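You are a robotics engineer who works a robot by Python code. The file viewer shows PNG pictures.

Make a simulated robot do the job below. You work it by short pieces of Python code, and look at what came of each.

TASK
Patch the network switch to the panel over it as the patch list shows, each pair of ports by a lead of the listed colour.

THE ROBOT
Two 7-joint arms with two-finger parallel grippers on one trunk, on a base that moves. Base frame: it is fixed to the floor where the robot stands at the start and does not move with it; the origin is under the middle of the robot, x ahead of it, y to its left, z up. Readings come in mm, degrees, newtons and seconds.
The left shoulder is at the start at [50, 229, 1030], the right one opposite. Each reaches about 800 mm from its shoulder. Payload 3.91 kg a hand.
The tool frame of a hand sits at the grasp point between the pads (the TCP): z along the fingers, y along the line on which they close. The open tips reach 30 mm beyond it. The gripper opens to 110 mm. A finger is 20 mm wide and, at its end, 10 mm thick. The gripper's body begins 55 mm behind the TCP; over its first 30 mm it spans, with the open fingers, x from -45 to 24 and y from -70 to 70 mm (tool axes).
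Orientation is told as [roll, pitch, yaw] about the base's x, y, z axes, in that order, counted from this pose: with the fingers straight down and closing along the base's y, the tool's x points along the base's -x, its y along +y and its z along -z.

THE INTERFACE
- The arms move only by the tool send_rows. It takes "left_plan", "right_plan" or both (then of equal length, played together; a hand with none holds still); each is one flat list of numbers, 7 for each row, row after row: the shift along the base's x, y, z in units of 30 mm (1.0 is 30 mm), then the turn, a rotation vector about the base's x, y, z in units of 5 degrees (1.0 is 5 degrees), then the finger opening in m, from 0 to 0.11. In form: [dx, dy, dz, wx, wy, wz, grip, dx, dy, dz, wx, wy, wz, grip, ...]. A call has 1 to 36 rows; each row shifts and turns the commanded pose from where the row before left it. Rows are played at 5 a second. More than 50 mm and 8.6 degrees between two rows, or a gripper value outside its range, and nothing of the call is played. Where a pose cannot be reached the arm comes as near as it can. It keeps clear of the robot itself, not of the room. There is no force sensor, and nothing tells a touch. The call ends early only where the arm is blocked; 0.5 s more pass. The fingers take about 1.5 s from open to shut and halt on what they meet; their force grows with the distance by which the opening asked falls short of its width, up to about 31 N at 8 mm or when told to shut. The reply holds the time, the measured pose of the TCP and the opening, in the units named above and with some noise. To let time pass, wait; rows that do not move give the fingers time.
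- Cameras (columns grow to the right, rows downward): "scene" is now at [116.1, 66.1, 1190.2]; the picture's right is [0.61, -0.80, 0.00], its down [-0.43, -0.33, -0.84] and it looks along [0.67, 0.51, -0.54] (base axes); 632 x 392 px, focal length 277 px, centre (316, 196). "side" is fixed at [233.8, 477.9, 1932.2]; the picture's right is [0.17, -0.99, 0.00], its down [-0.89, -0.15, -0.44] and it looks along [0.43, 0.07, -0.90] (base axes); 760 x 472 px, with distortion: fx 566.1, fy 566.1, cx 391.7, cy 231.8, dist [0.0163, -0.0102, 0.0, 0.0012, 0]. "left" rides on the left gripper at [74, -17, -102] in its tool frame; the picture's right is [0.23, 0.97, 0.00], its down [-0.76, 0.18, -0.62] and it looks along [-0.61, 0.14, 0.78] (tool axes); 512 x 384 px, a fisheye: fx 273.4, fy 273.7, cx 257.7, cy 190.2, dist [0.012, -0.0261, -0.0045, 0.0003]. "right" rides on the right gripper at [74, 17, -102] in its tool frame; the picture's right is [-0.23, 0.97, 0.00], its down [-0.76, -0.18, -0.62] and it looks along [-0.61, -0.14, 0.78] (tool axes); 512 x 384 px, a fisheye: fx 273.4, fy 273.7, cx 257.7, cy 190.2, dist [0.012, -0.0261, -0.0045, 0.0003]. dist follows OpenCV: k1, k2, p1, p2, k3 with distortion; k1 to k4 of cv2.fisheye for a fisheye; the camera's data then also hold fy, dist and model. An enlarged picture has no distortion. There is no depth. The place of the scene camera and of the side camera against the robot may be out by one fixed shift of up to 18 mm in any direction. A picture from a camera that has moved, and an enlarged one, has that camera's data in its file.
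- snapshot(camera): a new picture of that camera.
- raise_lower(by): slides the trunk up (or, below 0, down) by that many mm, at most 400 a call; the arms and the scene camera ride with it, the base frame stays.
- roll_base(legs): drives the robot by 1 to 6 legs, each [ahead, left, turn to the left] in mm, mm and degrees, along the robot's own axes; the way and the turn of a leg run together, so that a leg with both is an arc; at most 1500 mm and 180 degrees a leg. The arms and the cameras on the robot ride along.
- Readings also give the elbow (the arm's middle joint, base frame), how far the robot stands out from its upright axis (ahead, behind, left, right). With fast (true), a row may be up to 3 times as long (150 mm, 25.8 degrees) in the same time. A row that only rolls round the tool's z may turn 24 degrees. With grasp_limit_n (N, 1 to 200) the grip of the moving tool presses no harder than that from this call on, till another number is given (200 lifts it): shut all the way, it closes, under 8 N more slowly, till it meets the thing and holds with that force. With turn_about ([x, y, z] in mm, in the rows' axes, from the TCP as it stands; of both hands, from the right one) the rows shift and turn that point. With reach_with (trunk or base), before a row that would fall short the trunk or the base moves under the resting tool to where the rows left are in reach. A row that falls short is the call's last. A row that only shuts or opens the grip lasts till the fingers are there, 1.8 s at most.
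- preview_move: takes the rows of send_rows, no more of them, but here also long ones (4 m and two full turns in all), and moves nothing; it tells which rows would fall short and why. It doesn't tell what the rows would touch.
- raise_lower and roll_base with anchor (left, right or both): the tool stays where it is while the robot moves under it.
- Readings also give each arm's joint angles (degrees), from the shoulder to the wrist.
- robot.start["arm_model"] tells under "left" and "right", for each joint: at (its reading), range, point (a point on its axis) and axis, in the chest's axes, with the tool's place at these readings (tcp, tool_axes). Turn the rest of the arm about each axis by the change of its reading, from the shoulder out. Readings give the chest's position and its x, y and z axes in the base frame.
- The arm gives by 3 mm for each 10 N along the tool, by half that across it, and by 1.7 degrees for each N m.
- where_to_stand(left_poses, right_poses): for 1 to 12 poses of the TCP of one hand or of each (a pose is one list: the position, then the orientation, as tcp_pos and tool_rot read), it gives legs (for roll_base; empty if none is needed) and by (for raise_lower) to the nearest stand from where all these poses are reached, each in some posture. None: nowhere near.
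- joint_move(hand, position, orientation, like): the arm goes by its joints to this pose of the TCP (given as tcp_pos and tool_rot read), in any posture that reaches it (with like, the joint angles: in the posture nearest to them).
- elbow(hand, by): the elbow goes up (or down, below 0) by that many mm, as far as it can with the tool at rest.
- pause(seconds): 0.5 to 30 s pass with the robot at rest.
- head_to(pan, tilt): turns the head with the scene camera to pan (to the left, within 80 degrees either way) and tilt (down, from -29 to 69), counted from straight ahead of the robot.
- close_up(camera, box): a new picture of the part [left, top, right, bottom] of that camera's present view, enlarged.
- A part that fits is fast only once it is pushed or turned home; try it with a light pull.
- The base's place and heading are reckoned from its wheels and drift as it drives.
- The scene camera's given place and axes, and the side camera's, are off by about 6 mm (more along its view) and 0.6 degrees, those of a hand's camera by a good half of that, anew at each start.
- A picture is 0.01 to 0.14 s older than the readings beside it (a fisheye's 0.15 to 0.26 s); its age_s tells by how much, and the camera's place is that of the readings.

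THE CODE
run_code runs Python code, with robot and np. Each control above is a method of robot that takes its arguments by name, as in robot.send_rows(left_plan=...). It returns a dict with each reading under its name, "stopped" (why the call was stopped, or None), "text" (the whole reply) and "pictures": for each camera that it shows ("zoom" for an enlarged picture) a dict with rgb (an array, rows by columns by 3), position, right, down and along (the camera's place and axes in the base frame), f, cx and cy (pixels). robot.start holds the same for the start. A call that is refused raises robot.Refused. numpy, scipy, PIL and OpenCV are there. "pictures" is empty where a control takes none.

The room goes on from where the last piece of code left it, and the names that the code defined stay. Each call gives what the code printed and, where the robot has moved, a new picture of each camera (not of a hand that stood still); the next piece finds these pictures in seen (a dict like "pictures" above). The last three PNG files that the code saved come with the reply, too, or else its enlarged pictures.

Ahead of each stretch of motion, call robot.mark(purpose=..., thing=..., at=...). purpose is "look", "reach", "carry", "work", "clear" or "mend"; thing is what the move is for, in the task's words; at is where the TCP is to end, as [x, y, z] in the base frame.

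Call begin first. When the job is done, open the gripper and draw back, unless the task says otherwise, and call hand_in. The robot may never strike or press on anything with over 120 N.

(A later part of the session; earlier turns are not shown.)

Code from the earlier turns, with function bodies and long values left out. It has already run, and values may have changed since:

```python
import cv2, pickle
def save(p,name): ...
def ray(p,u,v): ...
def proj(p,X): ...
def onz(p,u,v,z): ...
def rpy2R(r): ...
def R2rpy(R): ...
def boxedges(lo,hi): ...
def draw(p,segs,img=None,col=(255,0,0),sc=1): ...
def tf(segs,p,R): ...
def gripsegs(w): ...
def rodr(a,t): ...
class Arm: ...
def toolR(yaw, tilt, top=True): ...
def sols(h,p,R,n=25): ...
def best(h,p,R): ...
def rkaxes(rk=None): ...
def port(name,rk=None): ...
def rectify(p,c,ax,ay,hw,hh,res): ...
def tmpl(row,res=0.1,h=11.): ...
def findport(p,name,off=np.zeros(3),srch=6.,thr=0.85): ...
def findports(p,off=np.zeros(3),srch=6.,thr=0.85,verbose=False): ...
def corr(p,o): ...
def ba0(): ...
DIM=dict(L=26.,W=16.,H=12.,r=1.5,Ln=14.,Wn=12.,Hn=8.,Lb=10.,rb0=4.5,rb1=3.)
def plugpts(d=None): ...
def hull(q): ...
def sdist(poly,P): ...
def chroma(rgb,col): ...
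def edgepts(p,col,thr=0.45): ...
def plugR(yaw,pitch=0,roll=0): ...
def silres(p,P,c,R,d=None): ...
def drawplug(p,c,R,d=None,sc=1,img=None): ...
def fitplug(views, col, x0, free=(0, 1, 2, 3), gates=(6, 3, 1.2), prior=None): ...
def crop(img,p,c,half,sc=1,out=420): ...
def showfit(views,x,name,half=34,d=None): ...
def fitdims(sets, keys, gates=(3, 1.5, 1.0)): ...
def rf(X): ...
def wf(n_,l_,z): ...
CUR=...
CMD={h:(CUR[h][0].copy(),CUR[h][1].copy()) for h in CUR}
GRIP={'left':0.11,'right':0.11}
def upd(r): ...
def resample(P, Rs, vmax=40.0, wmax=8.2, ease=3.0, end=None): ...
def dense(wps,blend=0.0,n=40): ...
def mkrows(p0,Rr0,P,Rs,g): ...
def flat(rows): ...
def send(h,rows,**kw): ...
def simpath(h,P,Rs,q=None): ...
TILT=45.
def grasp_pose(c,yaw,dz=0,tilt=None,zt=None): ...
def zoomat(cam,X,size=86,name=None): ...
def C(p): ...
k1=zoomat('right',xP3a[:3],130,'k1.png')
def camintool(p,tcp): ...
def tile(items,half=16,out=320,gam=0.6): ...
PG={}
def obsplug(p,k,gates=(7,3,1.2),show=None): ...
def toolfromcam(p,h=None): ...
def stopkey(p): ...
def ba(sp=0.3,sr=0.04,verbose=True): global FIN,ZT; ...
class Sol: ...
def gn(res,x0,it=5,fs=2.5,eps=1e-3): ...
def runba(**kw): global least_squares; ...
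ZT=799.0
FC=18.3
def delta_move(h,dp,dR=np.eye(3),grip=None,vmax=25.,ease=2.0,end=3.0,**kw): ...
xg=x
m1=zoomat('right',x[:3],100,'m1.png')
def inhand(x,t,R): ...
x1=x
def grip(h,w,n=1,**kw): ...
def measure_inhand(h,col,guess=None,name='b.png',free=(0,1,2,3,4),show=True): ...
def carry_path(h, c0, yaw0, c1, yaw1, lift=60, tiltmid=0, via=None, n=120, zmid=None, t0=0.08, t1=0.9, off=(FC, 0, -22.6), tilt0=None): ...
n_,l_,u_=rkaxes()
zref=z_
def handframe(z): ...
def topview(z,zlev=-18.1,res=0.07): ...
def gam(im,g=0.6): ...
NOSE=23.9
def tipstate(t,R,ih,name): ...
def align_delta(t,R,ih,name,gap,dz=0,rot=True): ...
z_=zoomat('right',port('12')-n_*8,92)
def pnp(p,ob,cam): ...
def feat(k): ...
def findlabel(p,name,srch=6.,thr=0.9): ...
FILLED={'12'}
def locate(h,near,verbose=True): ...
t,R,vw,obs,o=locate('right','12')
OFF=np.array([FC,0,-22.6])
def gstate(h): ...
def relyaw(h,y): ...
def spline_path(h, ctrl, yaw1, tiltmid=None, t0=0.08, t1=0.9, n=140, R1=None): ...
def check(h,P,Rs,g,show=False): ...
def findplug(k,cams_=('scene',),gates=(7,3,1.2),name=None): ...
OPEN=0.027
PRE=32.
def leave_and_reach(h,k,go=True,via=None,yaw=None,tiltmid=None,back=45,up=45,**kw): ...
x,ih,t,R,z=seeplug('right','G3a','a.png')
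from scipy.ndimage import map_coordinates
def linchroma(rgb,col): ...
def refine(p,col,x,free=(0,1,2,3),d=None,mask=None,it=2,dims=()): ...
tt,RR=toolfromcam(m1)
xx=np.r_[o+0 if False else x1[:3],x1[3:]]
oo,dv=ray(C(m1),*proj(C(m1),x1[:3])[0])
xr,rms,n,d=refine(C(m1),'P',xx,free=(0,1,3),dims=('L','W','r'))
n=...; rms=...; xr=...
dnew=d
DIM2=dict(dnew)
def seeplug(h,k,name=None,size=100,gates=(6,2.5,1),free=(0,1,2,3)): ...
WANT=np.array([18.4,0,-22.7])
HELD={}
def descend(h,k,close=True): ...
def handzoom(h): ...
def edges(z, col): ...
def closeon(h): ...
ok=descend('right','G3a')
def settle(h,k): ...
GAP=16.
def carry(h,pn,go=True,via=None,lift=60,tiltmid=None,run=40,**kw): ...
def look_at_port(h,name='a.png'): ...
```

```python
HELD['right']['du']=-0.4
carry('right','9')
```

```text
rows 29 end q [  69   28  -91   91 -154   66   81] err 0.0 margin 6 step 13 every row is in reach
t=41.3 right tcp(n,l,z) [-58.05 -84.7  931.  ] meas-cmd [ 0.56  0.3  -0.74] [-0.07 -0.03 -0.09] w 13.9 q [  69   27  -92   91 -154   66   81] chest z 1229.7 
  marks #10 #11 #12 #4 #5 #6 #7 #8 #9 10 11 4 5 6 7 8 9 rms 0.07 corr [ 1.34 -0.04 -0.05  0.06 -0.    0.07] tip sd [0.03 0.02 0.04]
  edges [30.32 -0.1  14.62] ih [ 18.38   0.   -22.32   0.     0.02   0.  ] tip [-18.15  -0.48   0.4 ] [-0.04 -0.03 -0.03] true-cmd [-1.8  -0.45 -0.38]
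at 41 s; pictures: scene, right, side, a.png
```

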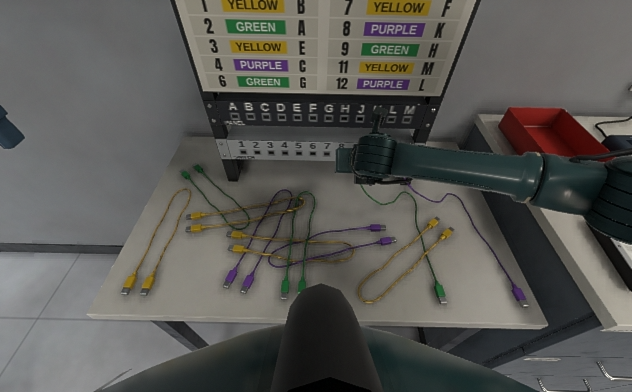

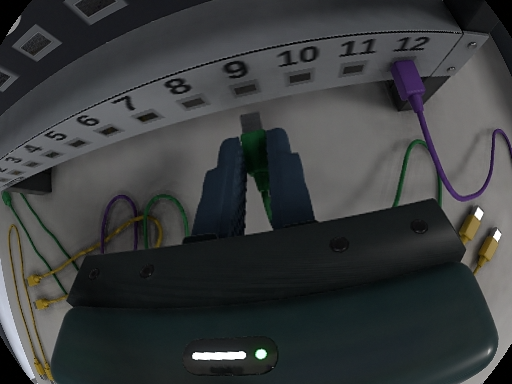

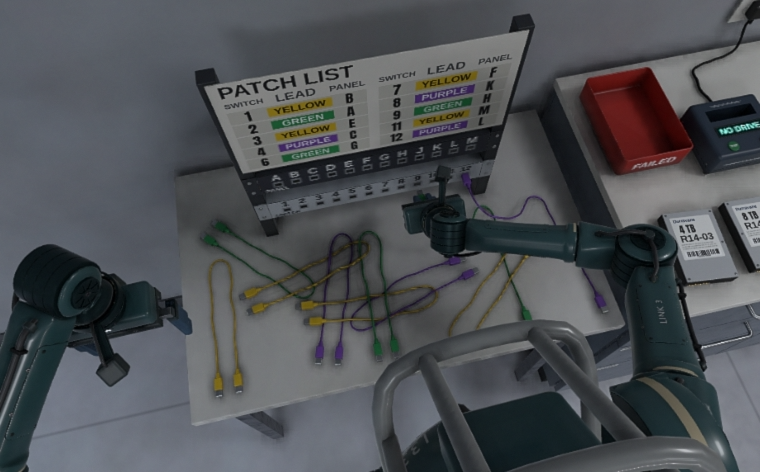

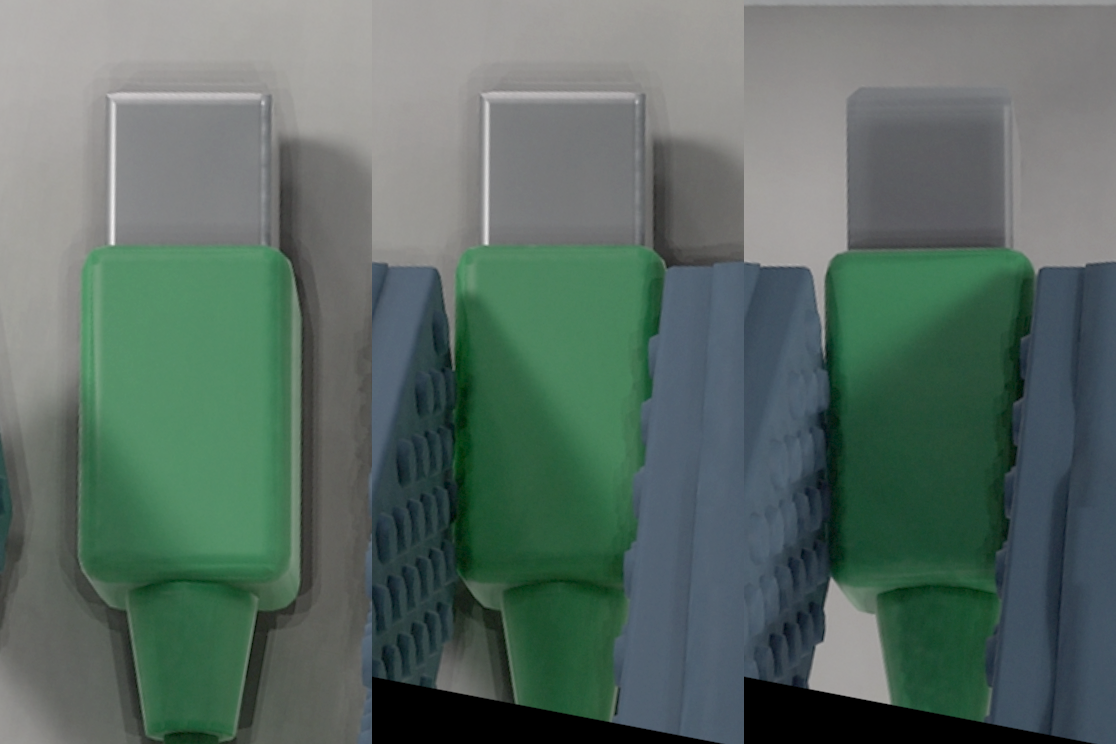

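```python
def where(h):
    H_=HELD[h]; t,R,vw,obs,o=locate(h,H_['port'],verbose=False); H_['t']=t;H_['R']=R; H_['zl']=handzoom(h)
    ih=H_['ih'].copy()
    try:
        e=edges(H_['zl'],H_['k'][0]); sl=e[0]-H_['e2'][0]
    except Exception: sl=np.nan
    _,_,d,e_=tipstate(t,R,ih,H_['port']); print('   tip',d,'ang',e_,'slip %.2f'%sl,'marks',len({k for ob in obs for k in ob})); return d,e_,sl
def line(h,steps):
    g=GRIP[h]; return np.array([[*(s/30),0,0,0,g] for s in steps])
def to_mouth(h,gap=3.):
    H_=HELD[h]; dp,dR=align_delta(H_['t'],H_['R'],H_['ih'],H_['port'],gap,dz=0.15)
    robot.mark(purpose="work",thing=H_['what'],at=[float(v) for v in CMD[h][0]+dp+n_*(gap+12)])
    delta_move(h,dp,dR,vmax=8,ease=1.5,end=2.5); return where(h)
def enter(h,d):
    c=-l_*d[1]-u_*(d[2]-0.15); tot=9-d[0]; st_=[c+n_*max(0,-d[0]-2.2)]; rem=tot-max(0,-d[0]-2.2); st_+=[n_*rem*w for w in(0.15,0.25,0.3,0.3)]
    send(h,line(h,st_)); return where(h)
def home(h,push=10.,back=9.3):
    st_=[n_*push*w for w in(0.3,0.3,0.25,0.15)]+[n_*0]*2+[-n_*back*w for w in(0.45,0.35,0.2)]
    send(h,line(h,st_)); d,e,sl=where(h); H_=HELD[h]
    save(np.hstack([gam(topview(H_[z])) for z in('z2','zl')]),'a.png')
    ok=d[0]+sl>11.5
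    if ok: FILLED.add(H_['port']); DONE[H_['port']]=H_['k']
    print('  SEATED' if ok else '  NOT SEATED',H_['port'],'depth %.2f'%(d[0]+sl)); return ok
DONE={'12':'P3a'}
def insert(h):
    d,e,sl=to_mouth(h)
    if np.abs(d[1:]).max()>1.3 or not -5<d[0]<-1 or abs(sl)>0.5: print('  off line'); save(HELD[h]['zl'],'a.png'); return False
    d,e,sl=enter(h,d)
    if d[0]+sl<3: print('  did not enter'); save(HELD[h]['zl'],'a.png'); return False
    return home(h)
insert('right')
for k in('Y4a','Y4b','G3b'): PG[k]=findplug(k)
s2=zoomat('scene',PG['Y4a'][:3],160,'b.png')
```

```text
t=42.4 right tcp(n,l,z) [-43.84 -84.68 931.7 ] meas-cmd [-0.37 -0.13  0.23] [-0.1  -0.01 -0.13] w 13.9 q [  70   26  -92   87 -153   64   80] chest z 1230.8 
   tip [-2.76  0.56  0.03] ang [ 0.02  0.01 -0.03] slip -0.01 marks 16
t=43.7 right tcp(n,l,z) [-35.64 -85.3  932.4 ] meas-cmd [-3.93 -0.18  0.81] [-0.18  0.17 -0.13] w 13.9 q [  70   25  -92   85 -152   63   78] chest z 1230.2 
   tip [ 5.51 -0.08  0.86] ang [ 0.08 -0.09 -0.01] slip 0.05 marks 14
t=45.6 right tcp(n,l,z) [-30.88 -84.8  933.3 ] meas-cmd [0.14 0.32 1.71] [-0.14  0.08 -0.23] w 13.9 q [  70   25  -92   84 -152   62   78] chest z 1230.5 
   tip [11.66  0.05  0.73] ang [-0.04 -0.24 -0.1 ] slip 0.01 marks 15
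  SEATED 9 depth 11.67
  Y4a n,l [-127.15 -276.56] yaw -49.5 moved [-0.21  0.01] rms 0.27 [115]
  Y4b n,l [-156.4  -301.32] yaw -50.7 moved [-0.27  0.06] rms 0.31 [121]
  G3b n,l [-296.12 -246.49] yaw -177.8 moved [-0.    0.13] rms 0.19 [179]
at 46 s; pictures: scene, right, side, a.png, b.png
```

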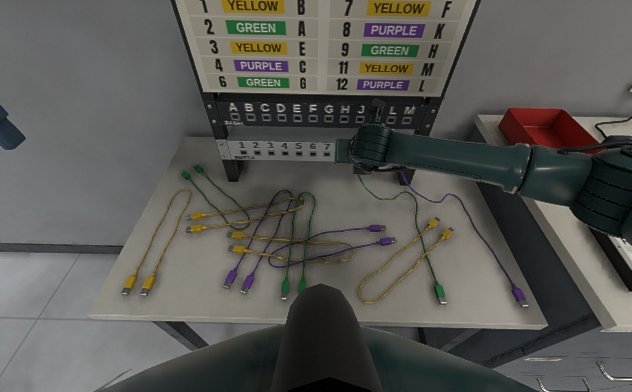

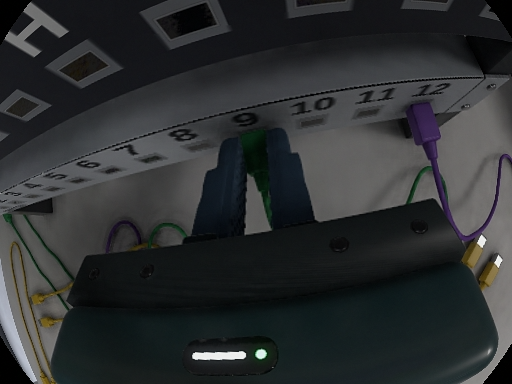

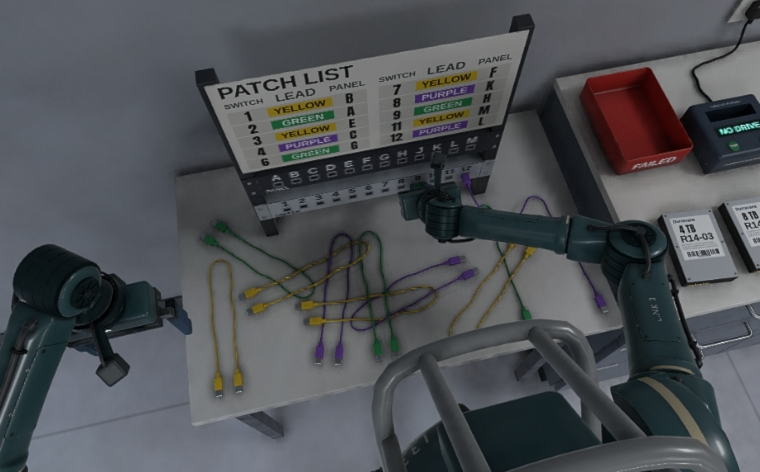

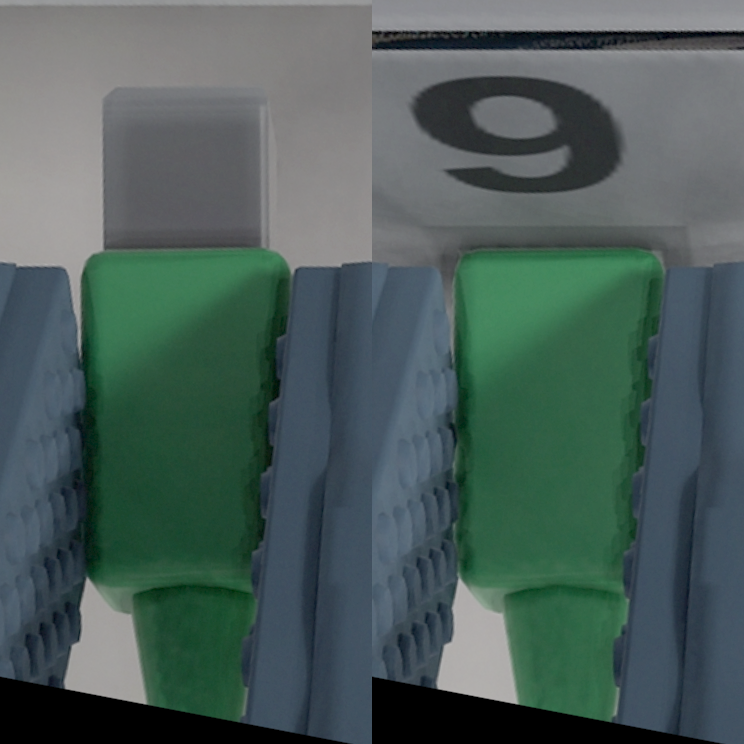

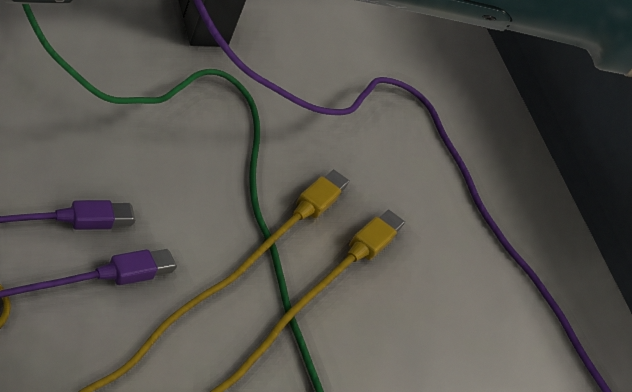

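```python
DU=-0.55
def look_at_port(h,name='a.png'):
    H_=HELD[h]; H_['z2']=handzoom(h); e=edges(H_['z2'],H_['k'][0]); H_['e2']=e
    ih=H_['ih0'].copy(); du=H_.get('du',0)+DU; ih[0]+=e[0]-H_['e0'][0]-0.38*du; ih[1]=0; ih[3]=0; ih[5]=0; ih[2]+=du; H_['ih']=ih
    t,R,vw,obs,o=locate(h,H_['port']); H_['t']=t;H_['R']=R
    print('  edges',e,'ih',ih,'tip',*tipstate(t,R,ih,H_['port'])[2:],'true-cmd',rf(t)-rf(CMD[h][0]))
    save(np.hstack([gam(topview(H_[z])) for z in('z0','z1','z2')]),name)
def leave_and_reach(h,k,go=True,via=None,yaw=None,tiltmid=None,back=45,up=45,drop=70,**kw):
    c0,y0=gstate(h); x=PG[k]; goal=np.r_[x[:2],ZT+6.6+PRE]; yaw=relyaw(h,x[3]) if yaw is None else yaw
    a=c0-n_*back+u_*up; b=goal+u_*drop; m=(a+b)/2+u_*20
    mids=[m] if via is None else [np.array(v,float) for v in np.atleast_2d(via)]
    P,Rs=resample(*spline_path(h,[a,*mids,b,goal],yaw,tiltmid,**{'t0':0.12,'t1':0.92,**kw}),end=5)
    rows,ok=check(h,P,Rs,OPEN,show=not go)
    if ok and go:
        if GRIP[h]<0.02:
            robot.mark(purpose="clear",thing=HELD[h]['what'],at=[float(v) for v in P[4]]); grip(h,OPEN)
        robot.mark(purpose="reach",thing={'P':'purple','G':'green','Y':'yellow'}[k[0]]+" lead",at=[float(v) for v in P[-1]-u_*PRE])
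        send(h,rows)
    return ok
def descend(h,k,close=True):
    x,ih,t,R,z,rms,n=seeplug(h,k)
    if rms>0.12 or n<110 or abs(x[2]-(ZT+6))>5: print('  doubtful fit'); showfit([C(z)],x,'a.png',half=30,d=DIM2); return False
    Rg=toolR(x[3],TILT); pg=x[:3]-Rg@toolR(0,TILT).T@WANT; PG[k]=np.r_[x[:2],ZT+6,x[3:]]
    p0,Ra=CMD[h]; dp=pg-t; R1=Rg@R.T@Ra; dz_abs=ZABS[h]-p0[2]; print('  dz by sight %.1f, by command %.1f'%(dp[2],dz_abs)); dp[2]=0.35*dp[2]+0.65*dz_abs; dp[:2]*=0.85
    P,Rs=resample(*dense([(p0,Ra),(p0+dp*[1,1,0.55],R1),(p0+dp,R1)],blend=0.4),vmax=15,ease=1.5,end=3)
    send(h,mkrows(p0,Ra,P,Rs,GRIP[h]))
    x,ih,t,R,z,rms,n=seeplug(h,k); HELD[h]=dict(k=k,ih0=ih,z0=z,x=x)
    good=rms<0.12 and abs(ih[0]-WANT[0])<1.5 and abs(ih[1])<3 and -24.3<ih[2]<-21 and abs(ih[3])<4
    if not(good and close): print('  not closing'); showfit([C(z)],x,'a.png',half=26,d=DIM2); return False
    return closeon(h)
ZABS={'right':828.8,'left':828.8}
leave_and_reach('right','Y4a',go=False,tiltmid=0)
```

```text
rows 12 end q [  72   37 -110   95 -149   86  127] err 0.0 margin 13 step 7 every row is in reach
[[-17, -85, 914], [-31, -88, 926], [-53, -102, 942], [-72, -130, 948], [-87, -165, 944], [-100, -202, 935], [-112, -236, 919], [-121, -260, 897], [-125, -272, 872], [-127, -276, 853], [-127, -277, 841], [-127, -277, 838]]
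at 46 s; pictures: scene, side
```

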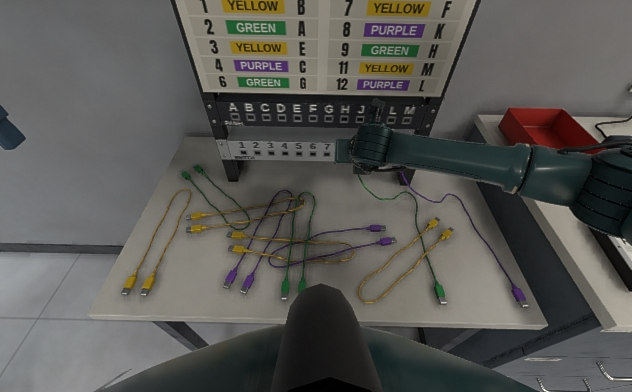

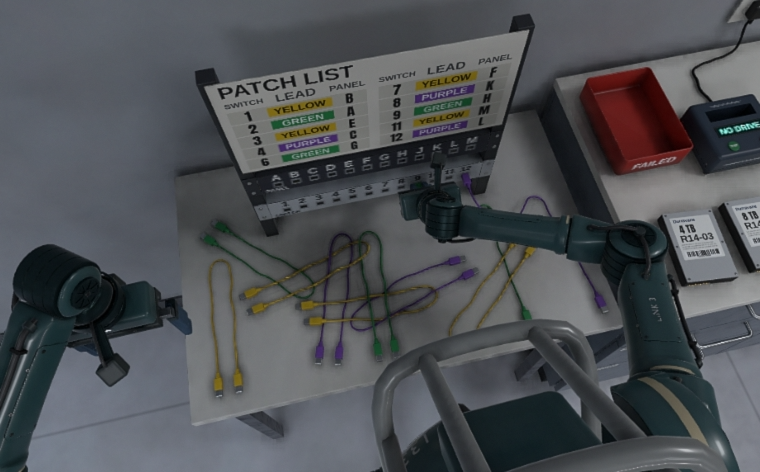

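```python
if leave_and_reach('right','Y4a',tiltmid=0):
    print(descend('right','Y4a'))
```

```text
rows 12 end q [  72   37 -110   95 -149   86  127] err 0.0 margin 13 step 7 every row is in reach
t=46.2 right tcp(n,l,z) [-30.95 -84.98 933.3 ] meas-cmd [0.06 0.14 1.71] [-0.1  -0.01 -0.13] w 27.0 q [  70   25  -92   84 -152   62   78] chest z 1230.5 
t=49.0 right tcp(n,l,z) [-138.79 -262.51  859.8 ] meas-cmd [ 0.26  0.15 -0.4 ] [ 0.22  0.11 -0.03] w 27.0 q [  61   39  -95   95 -157   91  120] chest z 1228.7 
  see Y4a z 804.78 tool z cam/meas/cmd 860.2 859.8 860.2 in hand [ 17.56   0.33 -55.38   0.77   0.16  -0.06] rms 0.06 188
  dz by sight -32.7, by command -31.4
t=50.2 right tcp(n,l,z) [-138.89 -262.47  828.9 ] meas-cmd [ 0.63 -0.53  0.57] [-0.18 -0.18 -0.28] w 27.0 q [  62   36 -101   90 -157   86  123] chest z 1228.2 
  see Y4a z 805.51 tool z cam/meas/cmd 828.6 828.9 828.3 in hand [ 18.16   0.4  -23.15   0.45  -0.27   0.23] rms 0.07 188
t=51.0 right tcp(n,l,z) [-139.26 -261.55  827.2 ] meas-cmd [ 0.25  0.38 -1.13] [-0.18 -0.18 -0.28] w 14.0 q [  62   36 -100   91 -157   86  123] chest z 1228.2 
  edges open [29.7   0.21 14.68] closed [30.66 -0.19 14.58]
True
at 51 s; pictures: scene, right, side, a.png
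```

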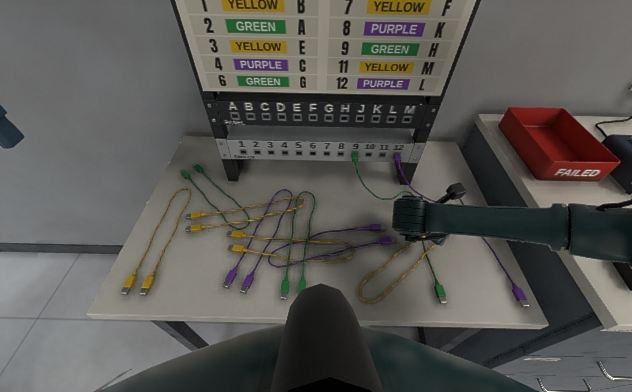

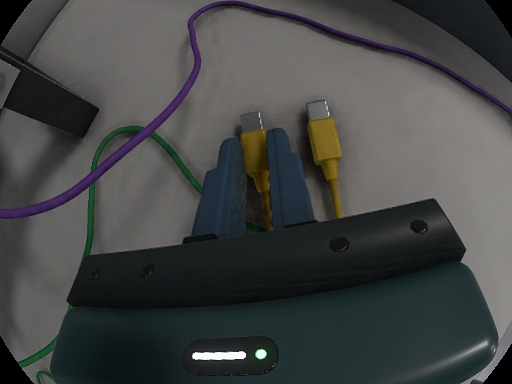

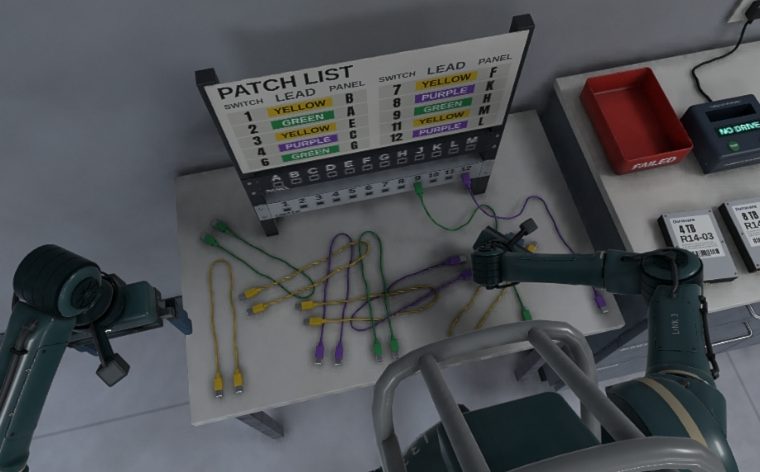

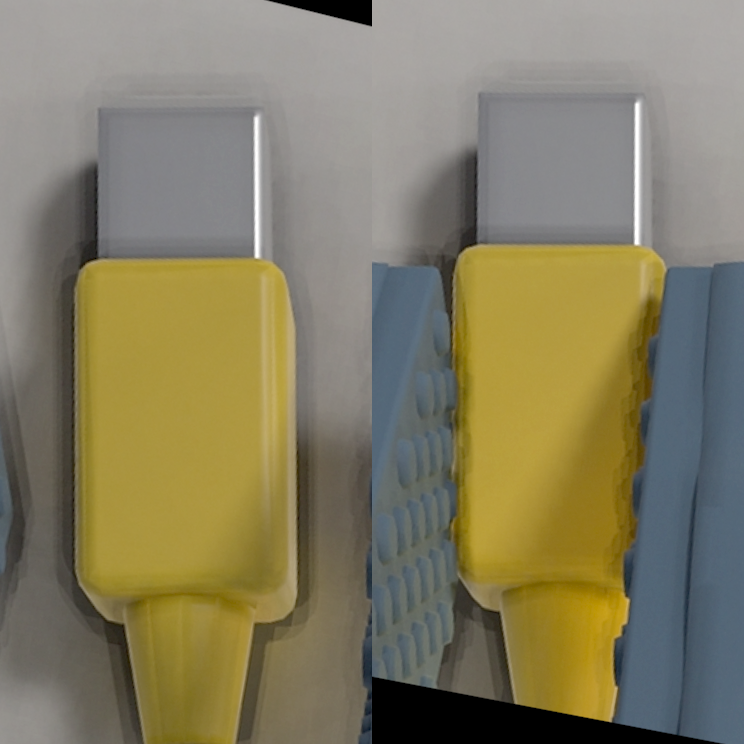

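```python
def closedfit(z,col,h,g=None,free=(0,1,2)):
    p=handframe(z); g=np.array([18.7,0,-22.4,0,0,0]) if g is None else np.array(g,float); g[1]=0; g[3:]=0
    sg=-1 if h=='right' else 1   # side hidden by the near finger
    def mask(q):
        o,d=ray(p,*q); X=o+d*(g[2]+4-o[2])/d[2]-g[:3]
        return (sg*X[1]>3.0 and X[0]<8.5)
    return refine(p,col,g,free=free,d=DIM2,mask=mask,it=3)
print(closedfit(zref,'P','right',[19.3,0,-22.3,0,0,0]),closedfit(m1,'P','right',[18.9,0,-22.3,0,0,0]) if False else '')
print(closedfit(HELD['right']['z1'],'Y','right'))
def prof(z,lev,c0,c1):
    im=topview(z,lev,0.07).astype(np.float32); v=im[:,c0:c1].mean(1); return np.linalg.norm(np.gradient(cv2.GaussianBlur(v,(0,0),1.2),axis=0),axis=1)
def rowshift(za,zb,r0,r1,c0,c1,dc=0):
    a=prof(za,-17.6,c0,c1)[r0:r1]; b=prof(zb,-17.6,c0+dc,c1+dc); cc=np.array([np.corrcoef(a,b[r0+s:r1+s])[0,1] for s in range(-25,26)]); i=np.argmax(cc[1:-1])+1
    return -(i-25+0.5*(cc[i-1]-cc[i+1])/(cc[i-1]-2*cc[i]+cc[i+1]))*0.07
H_=HELD['right']
print([round(rowshift(H_['z0'],H_['z1'],*a,dc=6),2) for a in[(85,125,130,230),(235,280,130,230),(575,620,150,215),(605,640,112,122)]])
```

```text
(array([ 19.48,  -0.09, -22.42,   0.  ,   0.  ,   0.  ]), 0.10370151517287363, 118) 
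(array([ 18.79,  -0.21, -22.14,   0.  ,   0.  ,   0.  ]), 0.10330439397023274, 104)
[np.float64(1.01), np.float64(0.96), np.float64(0.35), np.float64(0.83)]
at 51 s; pictures: none, as the robot has not moved
```

```python
def closeon(h):
    r=grip(h,0.0); H_=HELD[h]; H_['z1']=handzoom(h); col=H_['k'][0]; H_['e1']=edges(H_['z1'],col); e0=H_['e0']=edges(H_['z0'],col)
    g=H_['ih0'].copy(); sh=H_['e1'][0]-e0[0]; g[0]+=sh; xc,rms,n=closedfit(H_['z1'],col,h,g); w=0.7 if abs(sh)>0.4 else 0.3
    H_['du']=w*(xc[2]-H_['ih0'][2]) if rms<0.15 else 0
    print('  edges open',e0,'closed',H_['e1'],'closed fit',xc[:3],'%.2f'%rms,n,'du %.2f'%H_['du'])
    save(np.hstack([gam(topview(H_[z])) for z in('z0','z1')]),'a.png')
    return 12.5<r[h+'_grip_width']<15
H_['du']=0.7
carry('right','11',go=False,tiltmid=0,lift=85,run=55)
carry('right','11',tiltmid=0,lift=85,run=55)
```

```text
rows 12 end q [  79   37 -104   96 -150   57   85] err 0.0 margin 9 step 7 every row is in reach
[[-127, -276, 812], [-127, -275, 830], [-126, -270, 861], [-122, -255, 891], [-116, -235, 908], [-110, -212, 915], [-103, -189, 917], [-90, -169, 916], [-74, -159, 914], [-56, -154, 912], [-44, -153, 911], [-40, -153, 910]]
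  rows 12 end q [  79   37 -104   96 -150   57   85] err 0.0 margin 9 step 7 every row is in reach
t=53.9 right tcp(n,l,z) [ -59.3  -153.45  932.4 ] meas-cmd [-1.24 -0.45 -0.57] [-0.2  -0.08 -0.23] w 13.9 q [  76   37 -101   96 -151   58   84] chest z 1229.4 
  marks #10 #11 #12 #6 #7 #8 #9 #K 10 11 6 7 8 rms 0.07 corr [ 1.51 -0.83  0.42 -0.   -0.15 -0.04] tip sd [0.03 0.02 0.03]
  edges [30.56 -0.22 14.51] ih [ 18.96   0.   -23.     0.    -0.27   0.  ] tip [-16.58  -1.16   1.02] [-0.25 -0.24 -0.21] true-cmd [-1.39 -0.89 -0.24]
at 54 s; pictures: scene, right, side, a.png
```

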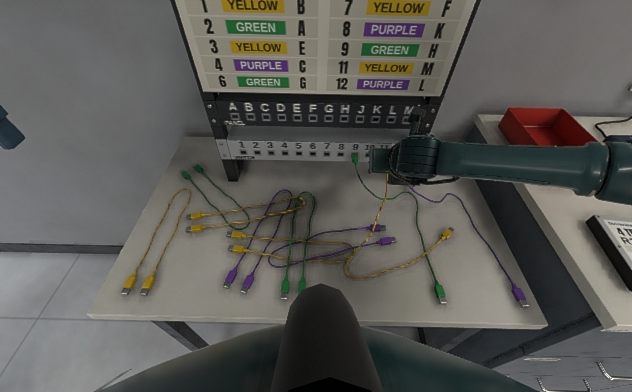

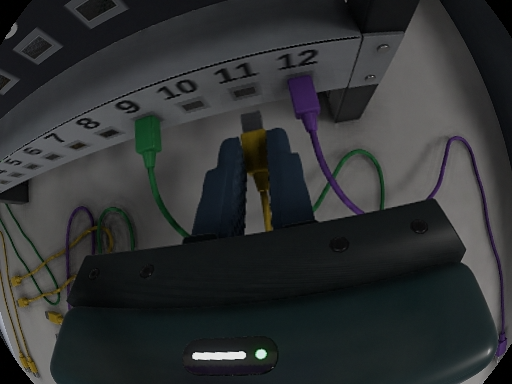

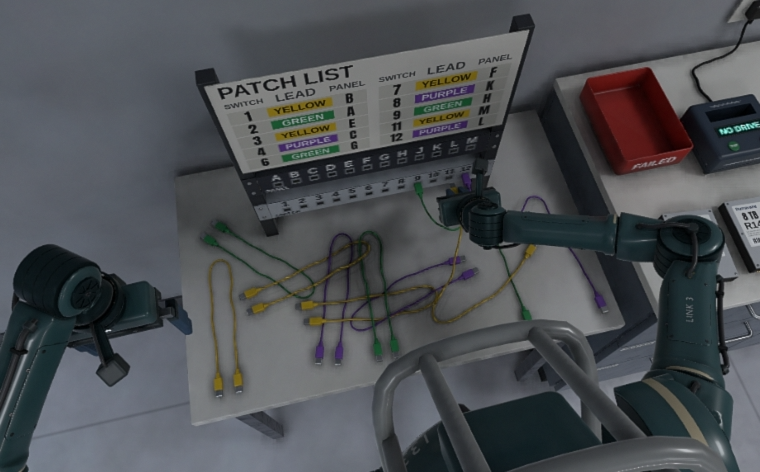

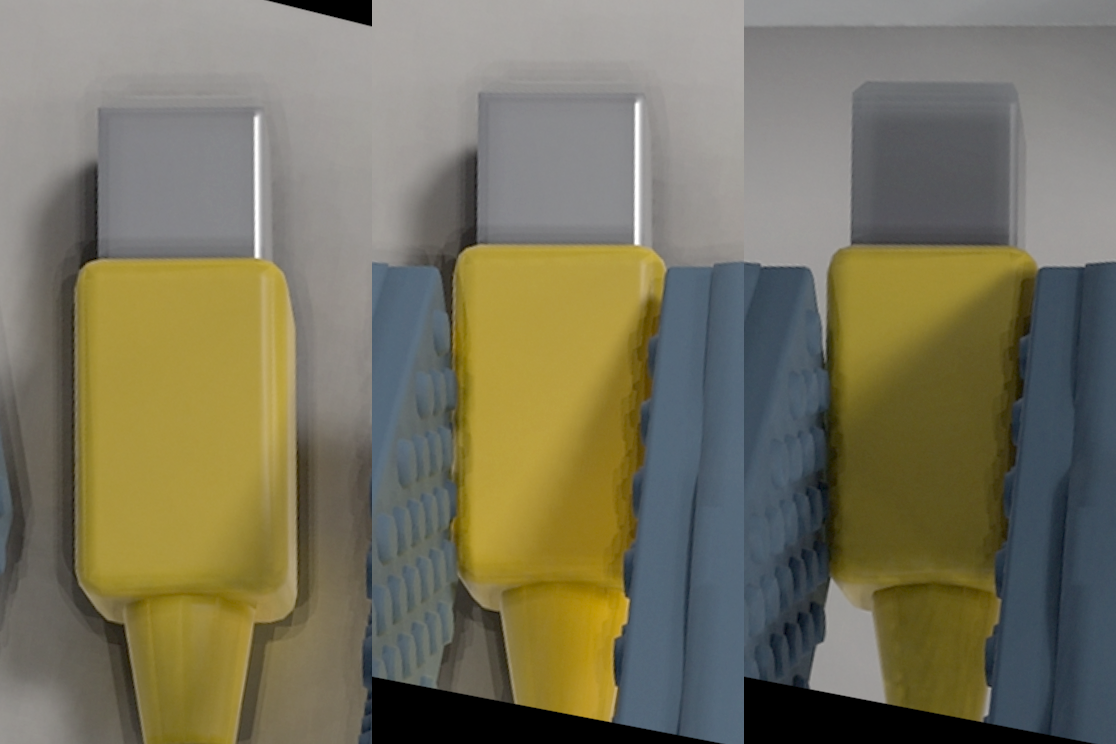

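```python
def home(h,push=10.,back=9.8):
    st_=[n_*push*w for w in(0.3,0.3,0.25,0.15)]+[n_*0]*2+[-n_*back*w for w in(0.45,0.35,0.2)]
    send(h,line(h,st_)); d,e,sl=where(h); H_=HELD[h]
    save(np.hstack([gam(topview(H_[z])) for z in('z2','zl')]),'a.png')
    ok=d[0]+sl>11.5
    if ok: FILLED.add(H_['port']); DONE[H_['port']]=H_['k']
    print('  SEATED' if ok else '  NOT SEATED',H_['port'],'depth %.2f'%(d[0]+sl)); return ok
HELD['right']['ih'][3]=-0.7; HELD['right']['ih'][1]=-0.05
insert('right')
for k in('Y4b','G3b','P3b'): PG[k]=findplug(k)
s2=zoomat('scene',PG['Y4a'][:3]+l_*40-n_*60,220,'b.png')
```

```text
t=55.1 right tcp(n,l,z) [ -44.49 -151.74  932.2 ] meas-cmd [0.09 0.56 0.28] [0.04 0.28 0.08] w 13.9 q [  76   37 -101   92 -150   55   81] chest z 1229.4 
   tip [-2.   -0.05 -0.09] ang [-0.   -0.24 -0.02] slip 0.00 marks 13
t=56.4 right tcp(n,l,z) [ -37.11 -152.23  932.7 ] meas-cmd [-3.52  0.02  0.54] [-0.17  0.41 -0.16] w 13.9 q [  76   36 -100   90 -148   54   80] chest z 1229.1 
   tip [ 3.65  0.03 -0.14] ang [ 0.17 -0.37  0.15] slip 0.00 marks 11
t=58.3 right tcp(n,l,z) [ -30.64 -153.09  932.  ] meas-cmd [ 2.75 -0.85 -0.16] [-0.14 -0.01 -0.3 ] w 13.9 q [  77   35 -101   89 -148   54   80] chest z 1229.3 
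   tip [12.19  0.13 -0.33] ang [ 0.05 -0.28  0.11] slip -0.02 marks 12
  SEATED 11 depth 12.17
  Y4b n,l [-156.93 -301.86] yaw -48.1 moved [-0.28 -0.71] rms 0.27 [119]
  G3b n,l [-296.21 -246.51] yaw -177.8 moved [-0.08 -0.06] rms 0.18 [180]
  P3b n,l [-299.07 -404.42] yaw -176.9 moved [-0.08  0.01] rms 0.22 [188]
at 58 s; pictures: scene, right, side, a.png, b.png
```

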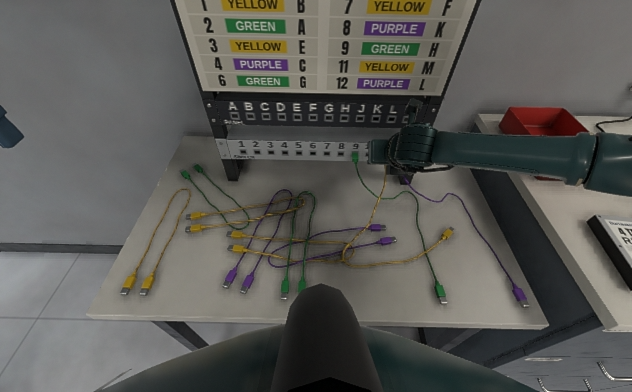

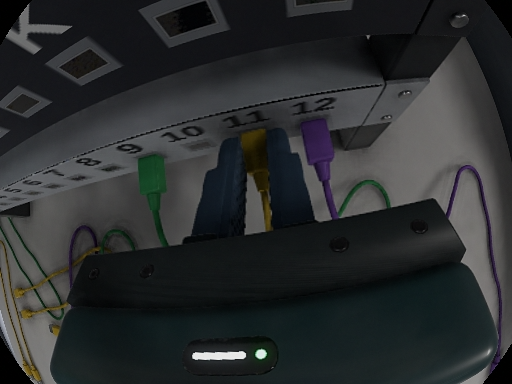

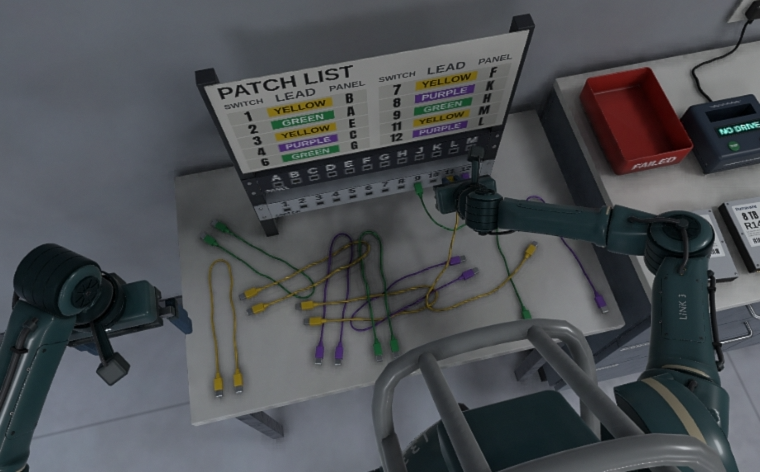

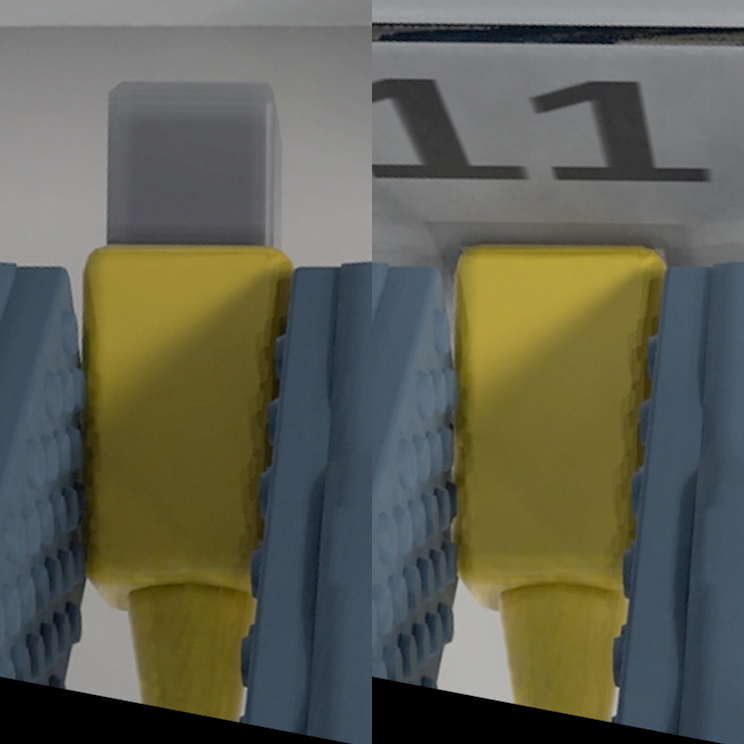

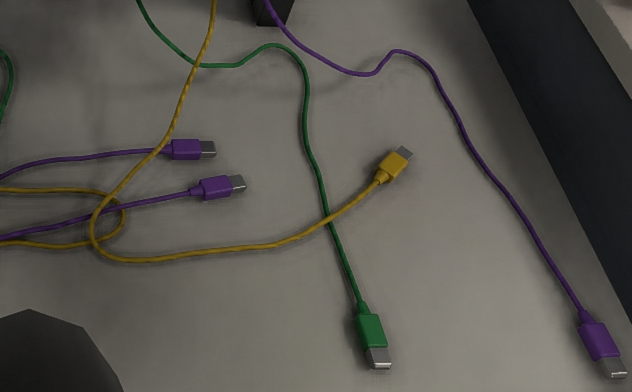

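```python
if leave_and_reach('right','Y4b',tiltmid=0):
    if descend('right','Y4b'):
        c0,_=gstate('right')
        via=[wf(-185,-350,1090),wf(-170,-320,1190),wf(-130,-215,1060)]
        carry('right','M',go=False,tiltmid=0,lift=120,run=50,via=via,t0=0.05,t1=0.55)
```

```text
rows 12 end q [  69   44 -108  103 -154   88  127] err 0.0 margin 10 step 9 every row is in reach
t=59.1 right tcp(n,l,z) [ -33.26 -152.1   932.5 ] meas-cmd [0.13 0.14 0.34] [-0.08  0.01 -0.23] w 26.8 q [  77   35 -101   89 -148   54   81] chest z 1229.4 
t=62.0 right tcp(n,l,z) [-169.83 -286.91  860.6 ] meas-cmd [-0.69  1.32  0.4 ] [ 0.09  0.18 -0.29] w 26.8 q [  65   45 -102  103 -156   89  124] chest z 1229.4 
  see Y4b z 806.95 tool z cam/meas/cmd 860.6 860.6 860.2 in hand [ 17.7    0.15 -53.57   0.46   0.25  -0.08] rms 0.05 188
  dz by sight -30.9, by command -31.4
t=63.4 right tcp(n,l,z) [-169.71 -288.7   829.4 ] meas-cmd [-0.09 -1.09  0.44] [-0.03  0.07  0.01] w 26.8 q [  61   43 -103   98 -159   86  126] chest z 1229.4 
  see Y4b z 805.27 tool z cam/meas/cmd 828.5 829.4 829.0 in hand [ 18.82   0.17 -23.26   0.25  -0.2    0.18] rms 0.07 188
t=64.2 right tcp(n,l,z) [-169.71 -288.7   829.4 ] meas-cmd [-0.09 -1.09  0.44] [-0.03  0.07  0.01] w 13.9 q [  61   43 -103   98 -159   86  126] chest z 1229.4 
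  edges open [30.31 -0.08 14.68] closed [30.49 -0.19 14.51] closed fit [ 18.42  -0.28 -21.59] 0.06 76 du 0.50
  rows 20 end q [  84   46  -94  104 -138   64   72] err 0.0 margin 6 step 11 every row is in reach
[[-157, -301, 813], [-157, -302, 833], [-158, -303, 865], [-160, -307, 904], [-163, -312, 943], [-167, -318, 981], [-171, -325, 1019], [-175, -332, 1057], [-177, -335, 1096], [-176, -331, 1133], [-170, -317, 1151], [-160, -294, 1145], [-149, -266, 1120], [-137, -242, 1092], [-123, -220, 1063], [-102, -200, 1035], [-78, -191, 1020], [-58, -188, 1013], [-45, -187, 1011], [-40, -187, 1010]]
at 65 s; pictures: scene, right, side, a.png
```

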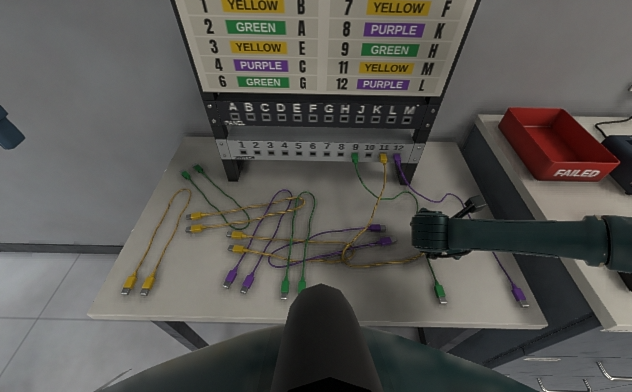

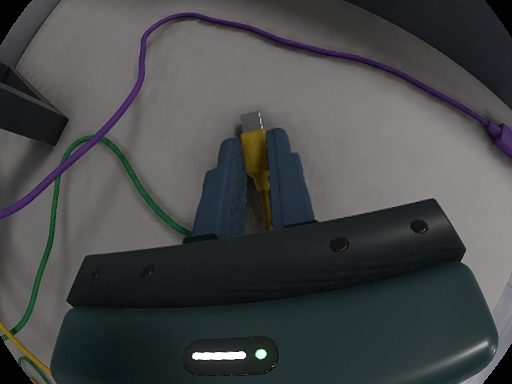

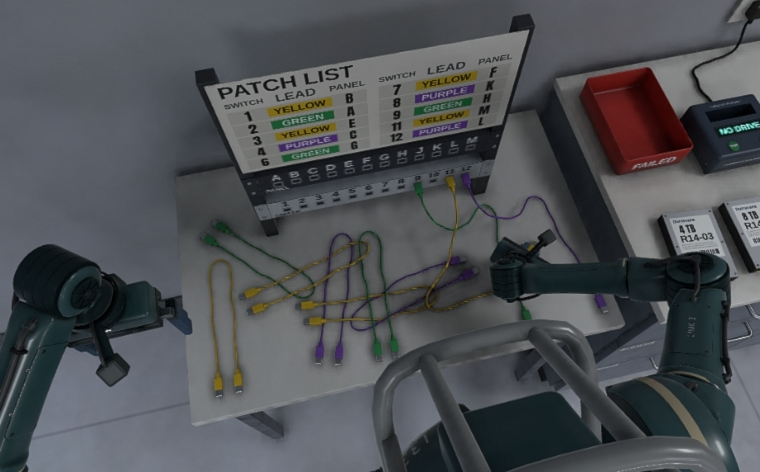

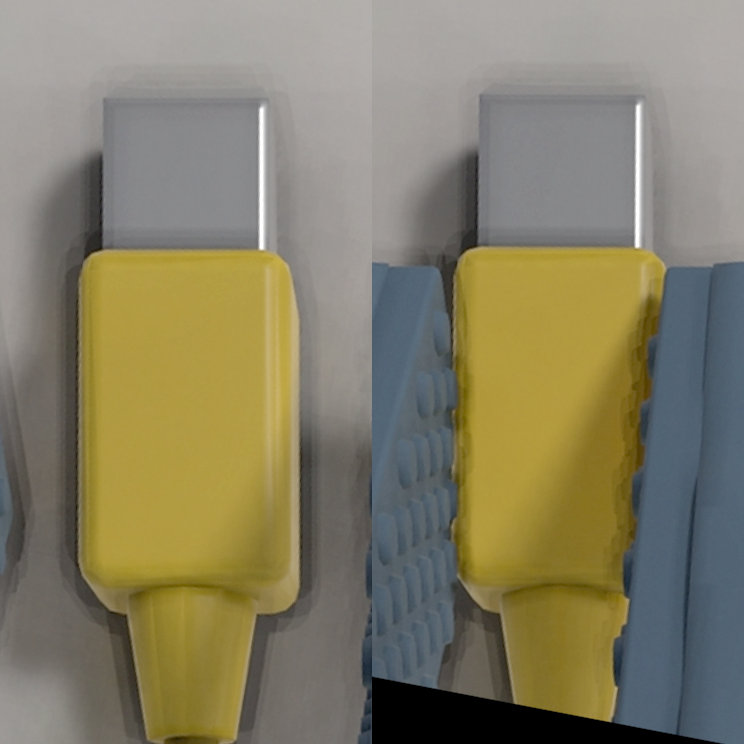

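```python
HELD['right']['du']=0.4
carry('right','M',tiltmid=0,lift=120,run=50,via=via,t0=0.05,t1=0.55)
s2=zoomat('scene',wf(-170,-170,805),220,'b.png')
```

```text
rows 20 end q [  84   46  -94  104 -138   64   72] err 0.0 margin 6 step 11 every row is in reach
t=68.8 right tcp(n,l,z) [ -59.28 -187.06 1032.6 ] meas-cmd [-0.56 -0.06 -0.47] [-0.1   0.07 -0.19] w 13.9 q [  83   46  -92  104 -139   64   72] chest z 1231.1 
  marks #10 #7 #8 #9 #G #H #J #K #L #M 7 8 rms 0.02 corr [ 1.44 -1.85 -0.58  0.   -0.11 -0.07] tip sd [0.05 0.04 0.07]
  edges [30.4  -0.22 14.45] ih [ 18.97   0.   -23.41   0.    -0.2    0.  ] tip [-16.89  -0.03   0.21] [-0.   -0.26  0.01] true-cmd [-1.01 -0.03 -0.71]
at 69 s; pictures: scene, right, side, a.png, b.png
```

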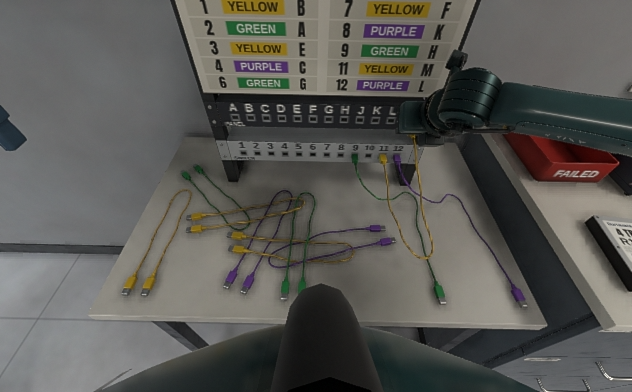

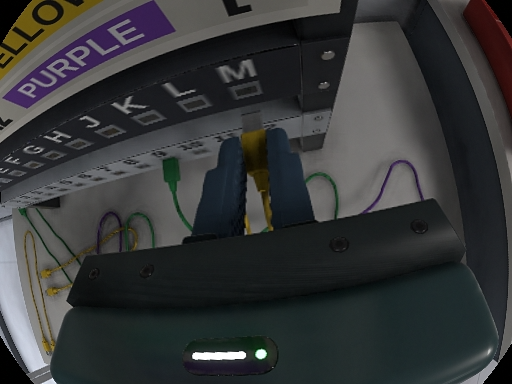

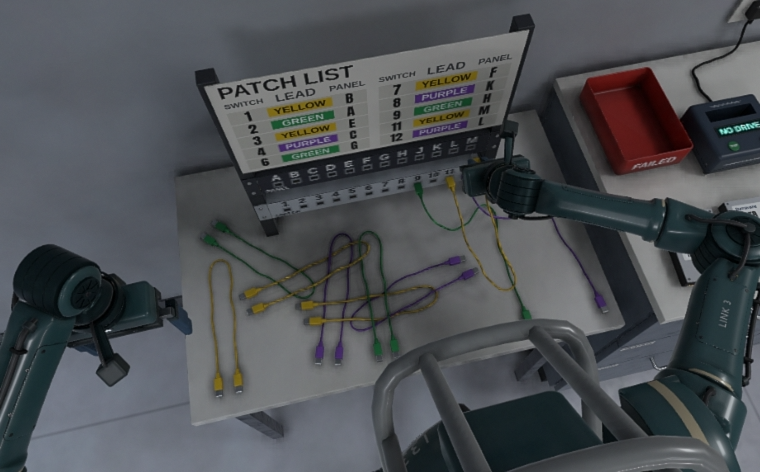

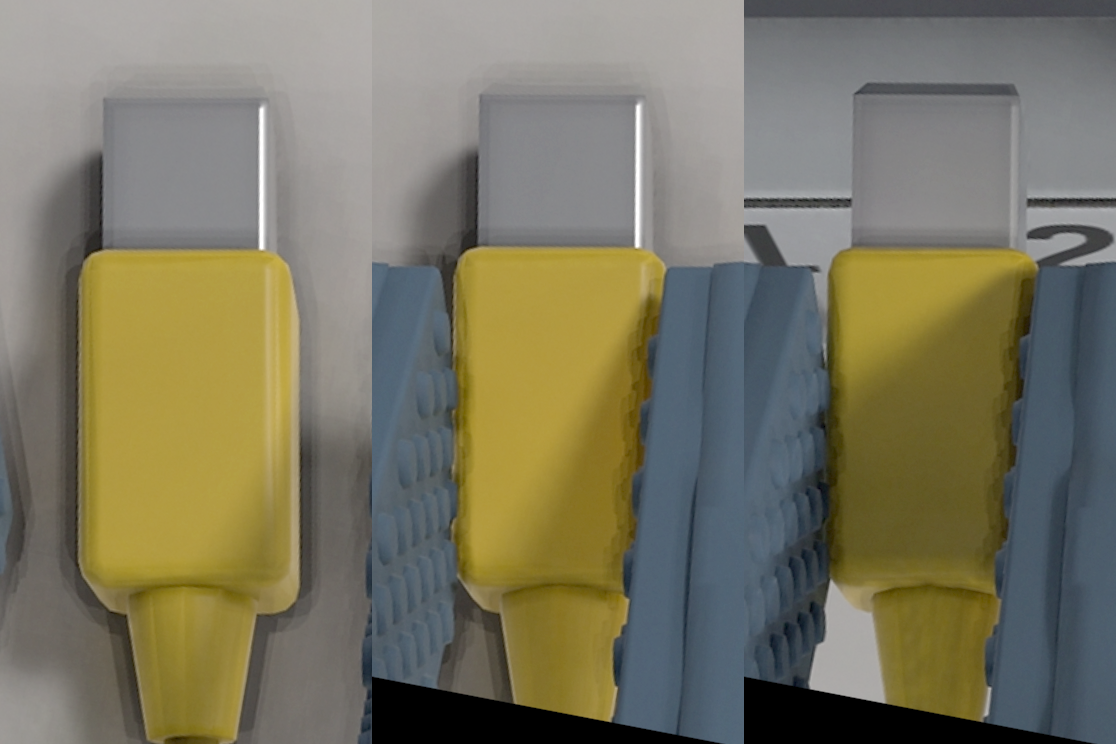

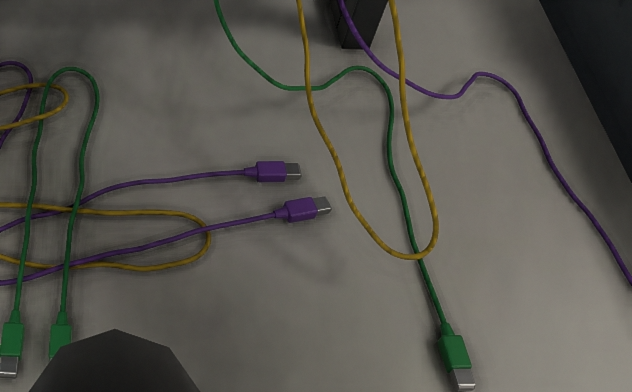

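```python
def noseside(z,h):
    im=topview(z,-18.1,0.07).astype(np.float32); v=cv2.GaussianBlur(im[110:215].mean(0)[None],(0,0),1.0)[0]; g=np.linalg.norm(np.gradient(v,axis=0),axis=1)
    ref=104 if h=='right' else 267; j=ref-14+np.argmax(g[ref-14:ref+15]); w=np.maximum(g[j-3:j+4]-0.3*g[j],0); return -(j-3+w@np.arange(7)/w.sum()-ref)*0.07
def look_at_port(h,name='a.png'):
    H_=HELD[h]; H_['z2']=handzoom(h); e=edges(H_['z2'],H_['k'][0]); H_['e2']=e
    ih=H_['ih0'].copy(); du=H_.get('du',0)+DU; ih[0]+=e[0]-H_['e0'][0]-0.38*du; ih[1]=0; ih[5]=0; ih[2]+=du
    ns=noseside(H_['z2'],h); ih[3]=np.degrees(np.clip(ns,-0.6,0.6)/24); H_['ih']=ih
    t,R,vw,obs,o=locate(h,H_['port']); H_['t']=t;H_['R']=R
    print('  edges',e,'nose side %.2f'%ns,'ih',ih,'tip',*tipstate(t,R,ih,H_['port'])[2:],'true-cmd',rf(t)-rf(CMD[h][0]))
    save(np.hstack([gam(topview(H_[z])) for z in('z0','z1','z2')]),name)
print(noseside(HELD['right']['z2'],'right'))
HELD['right']['ih'][3]=-0.8
insert('right')
PG['P3b']=findplug('P3b')
# cabinet edge beside the last purple plug
a=zoomat('scene',wf(-330,-470,880),140,'b.png')
```

```text
-0.26833388734996066
t=70.2 right tcp(n,l,z) [ -45.36 -187.47 1031.5 ] meas-cmd [-0.42 -0.24 -1.32] [ 0.   -0.15  0.  ] w 13.9 q [  82   45  -92  101 -139   62   69] chest z 1231.1 
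   tip [-2.62 -0.36  0.94] ang [ 0.09  0.21 -0.04] slip -0.00 marks 10
t=71.6 right tcp(n,l,z) [ -36.04 -186.17 1032.2 ] meas-cmd [-2.71  0.7   0.17] [-0.14  0.01  0.03] w 13.9 q [  82   44  -92   98 -138   61   68] chest z 1231.0 
   tip [ 5.65  0.16 -0.62] ang [ 0.1   0.03 -0.09] slip -0.01 marks 10
t=73.7 right tcp(n,l,z) [ -29.93 -186.35 1032.1 ] meas-cmd [3.19 0.53 0.07] [ 0.15 -0.3  -0.03] w 13.9 q [  82   44  -91   97 -138   61   68] chest z 1231.4 
   tip [12.35  0.19 -0.7 ] ang [ 0.06  0.15 -0.08] slip -0.01 marks 8
  SEATED M depth 12.34
  P3b n,l [-298.99 -404.4 ] yaw -176.9 moved [0.07 0.05] rms 0.21 [186]
at 74 s; pictures: scene, right, side, a.png, b.png
```

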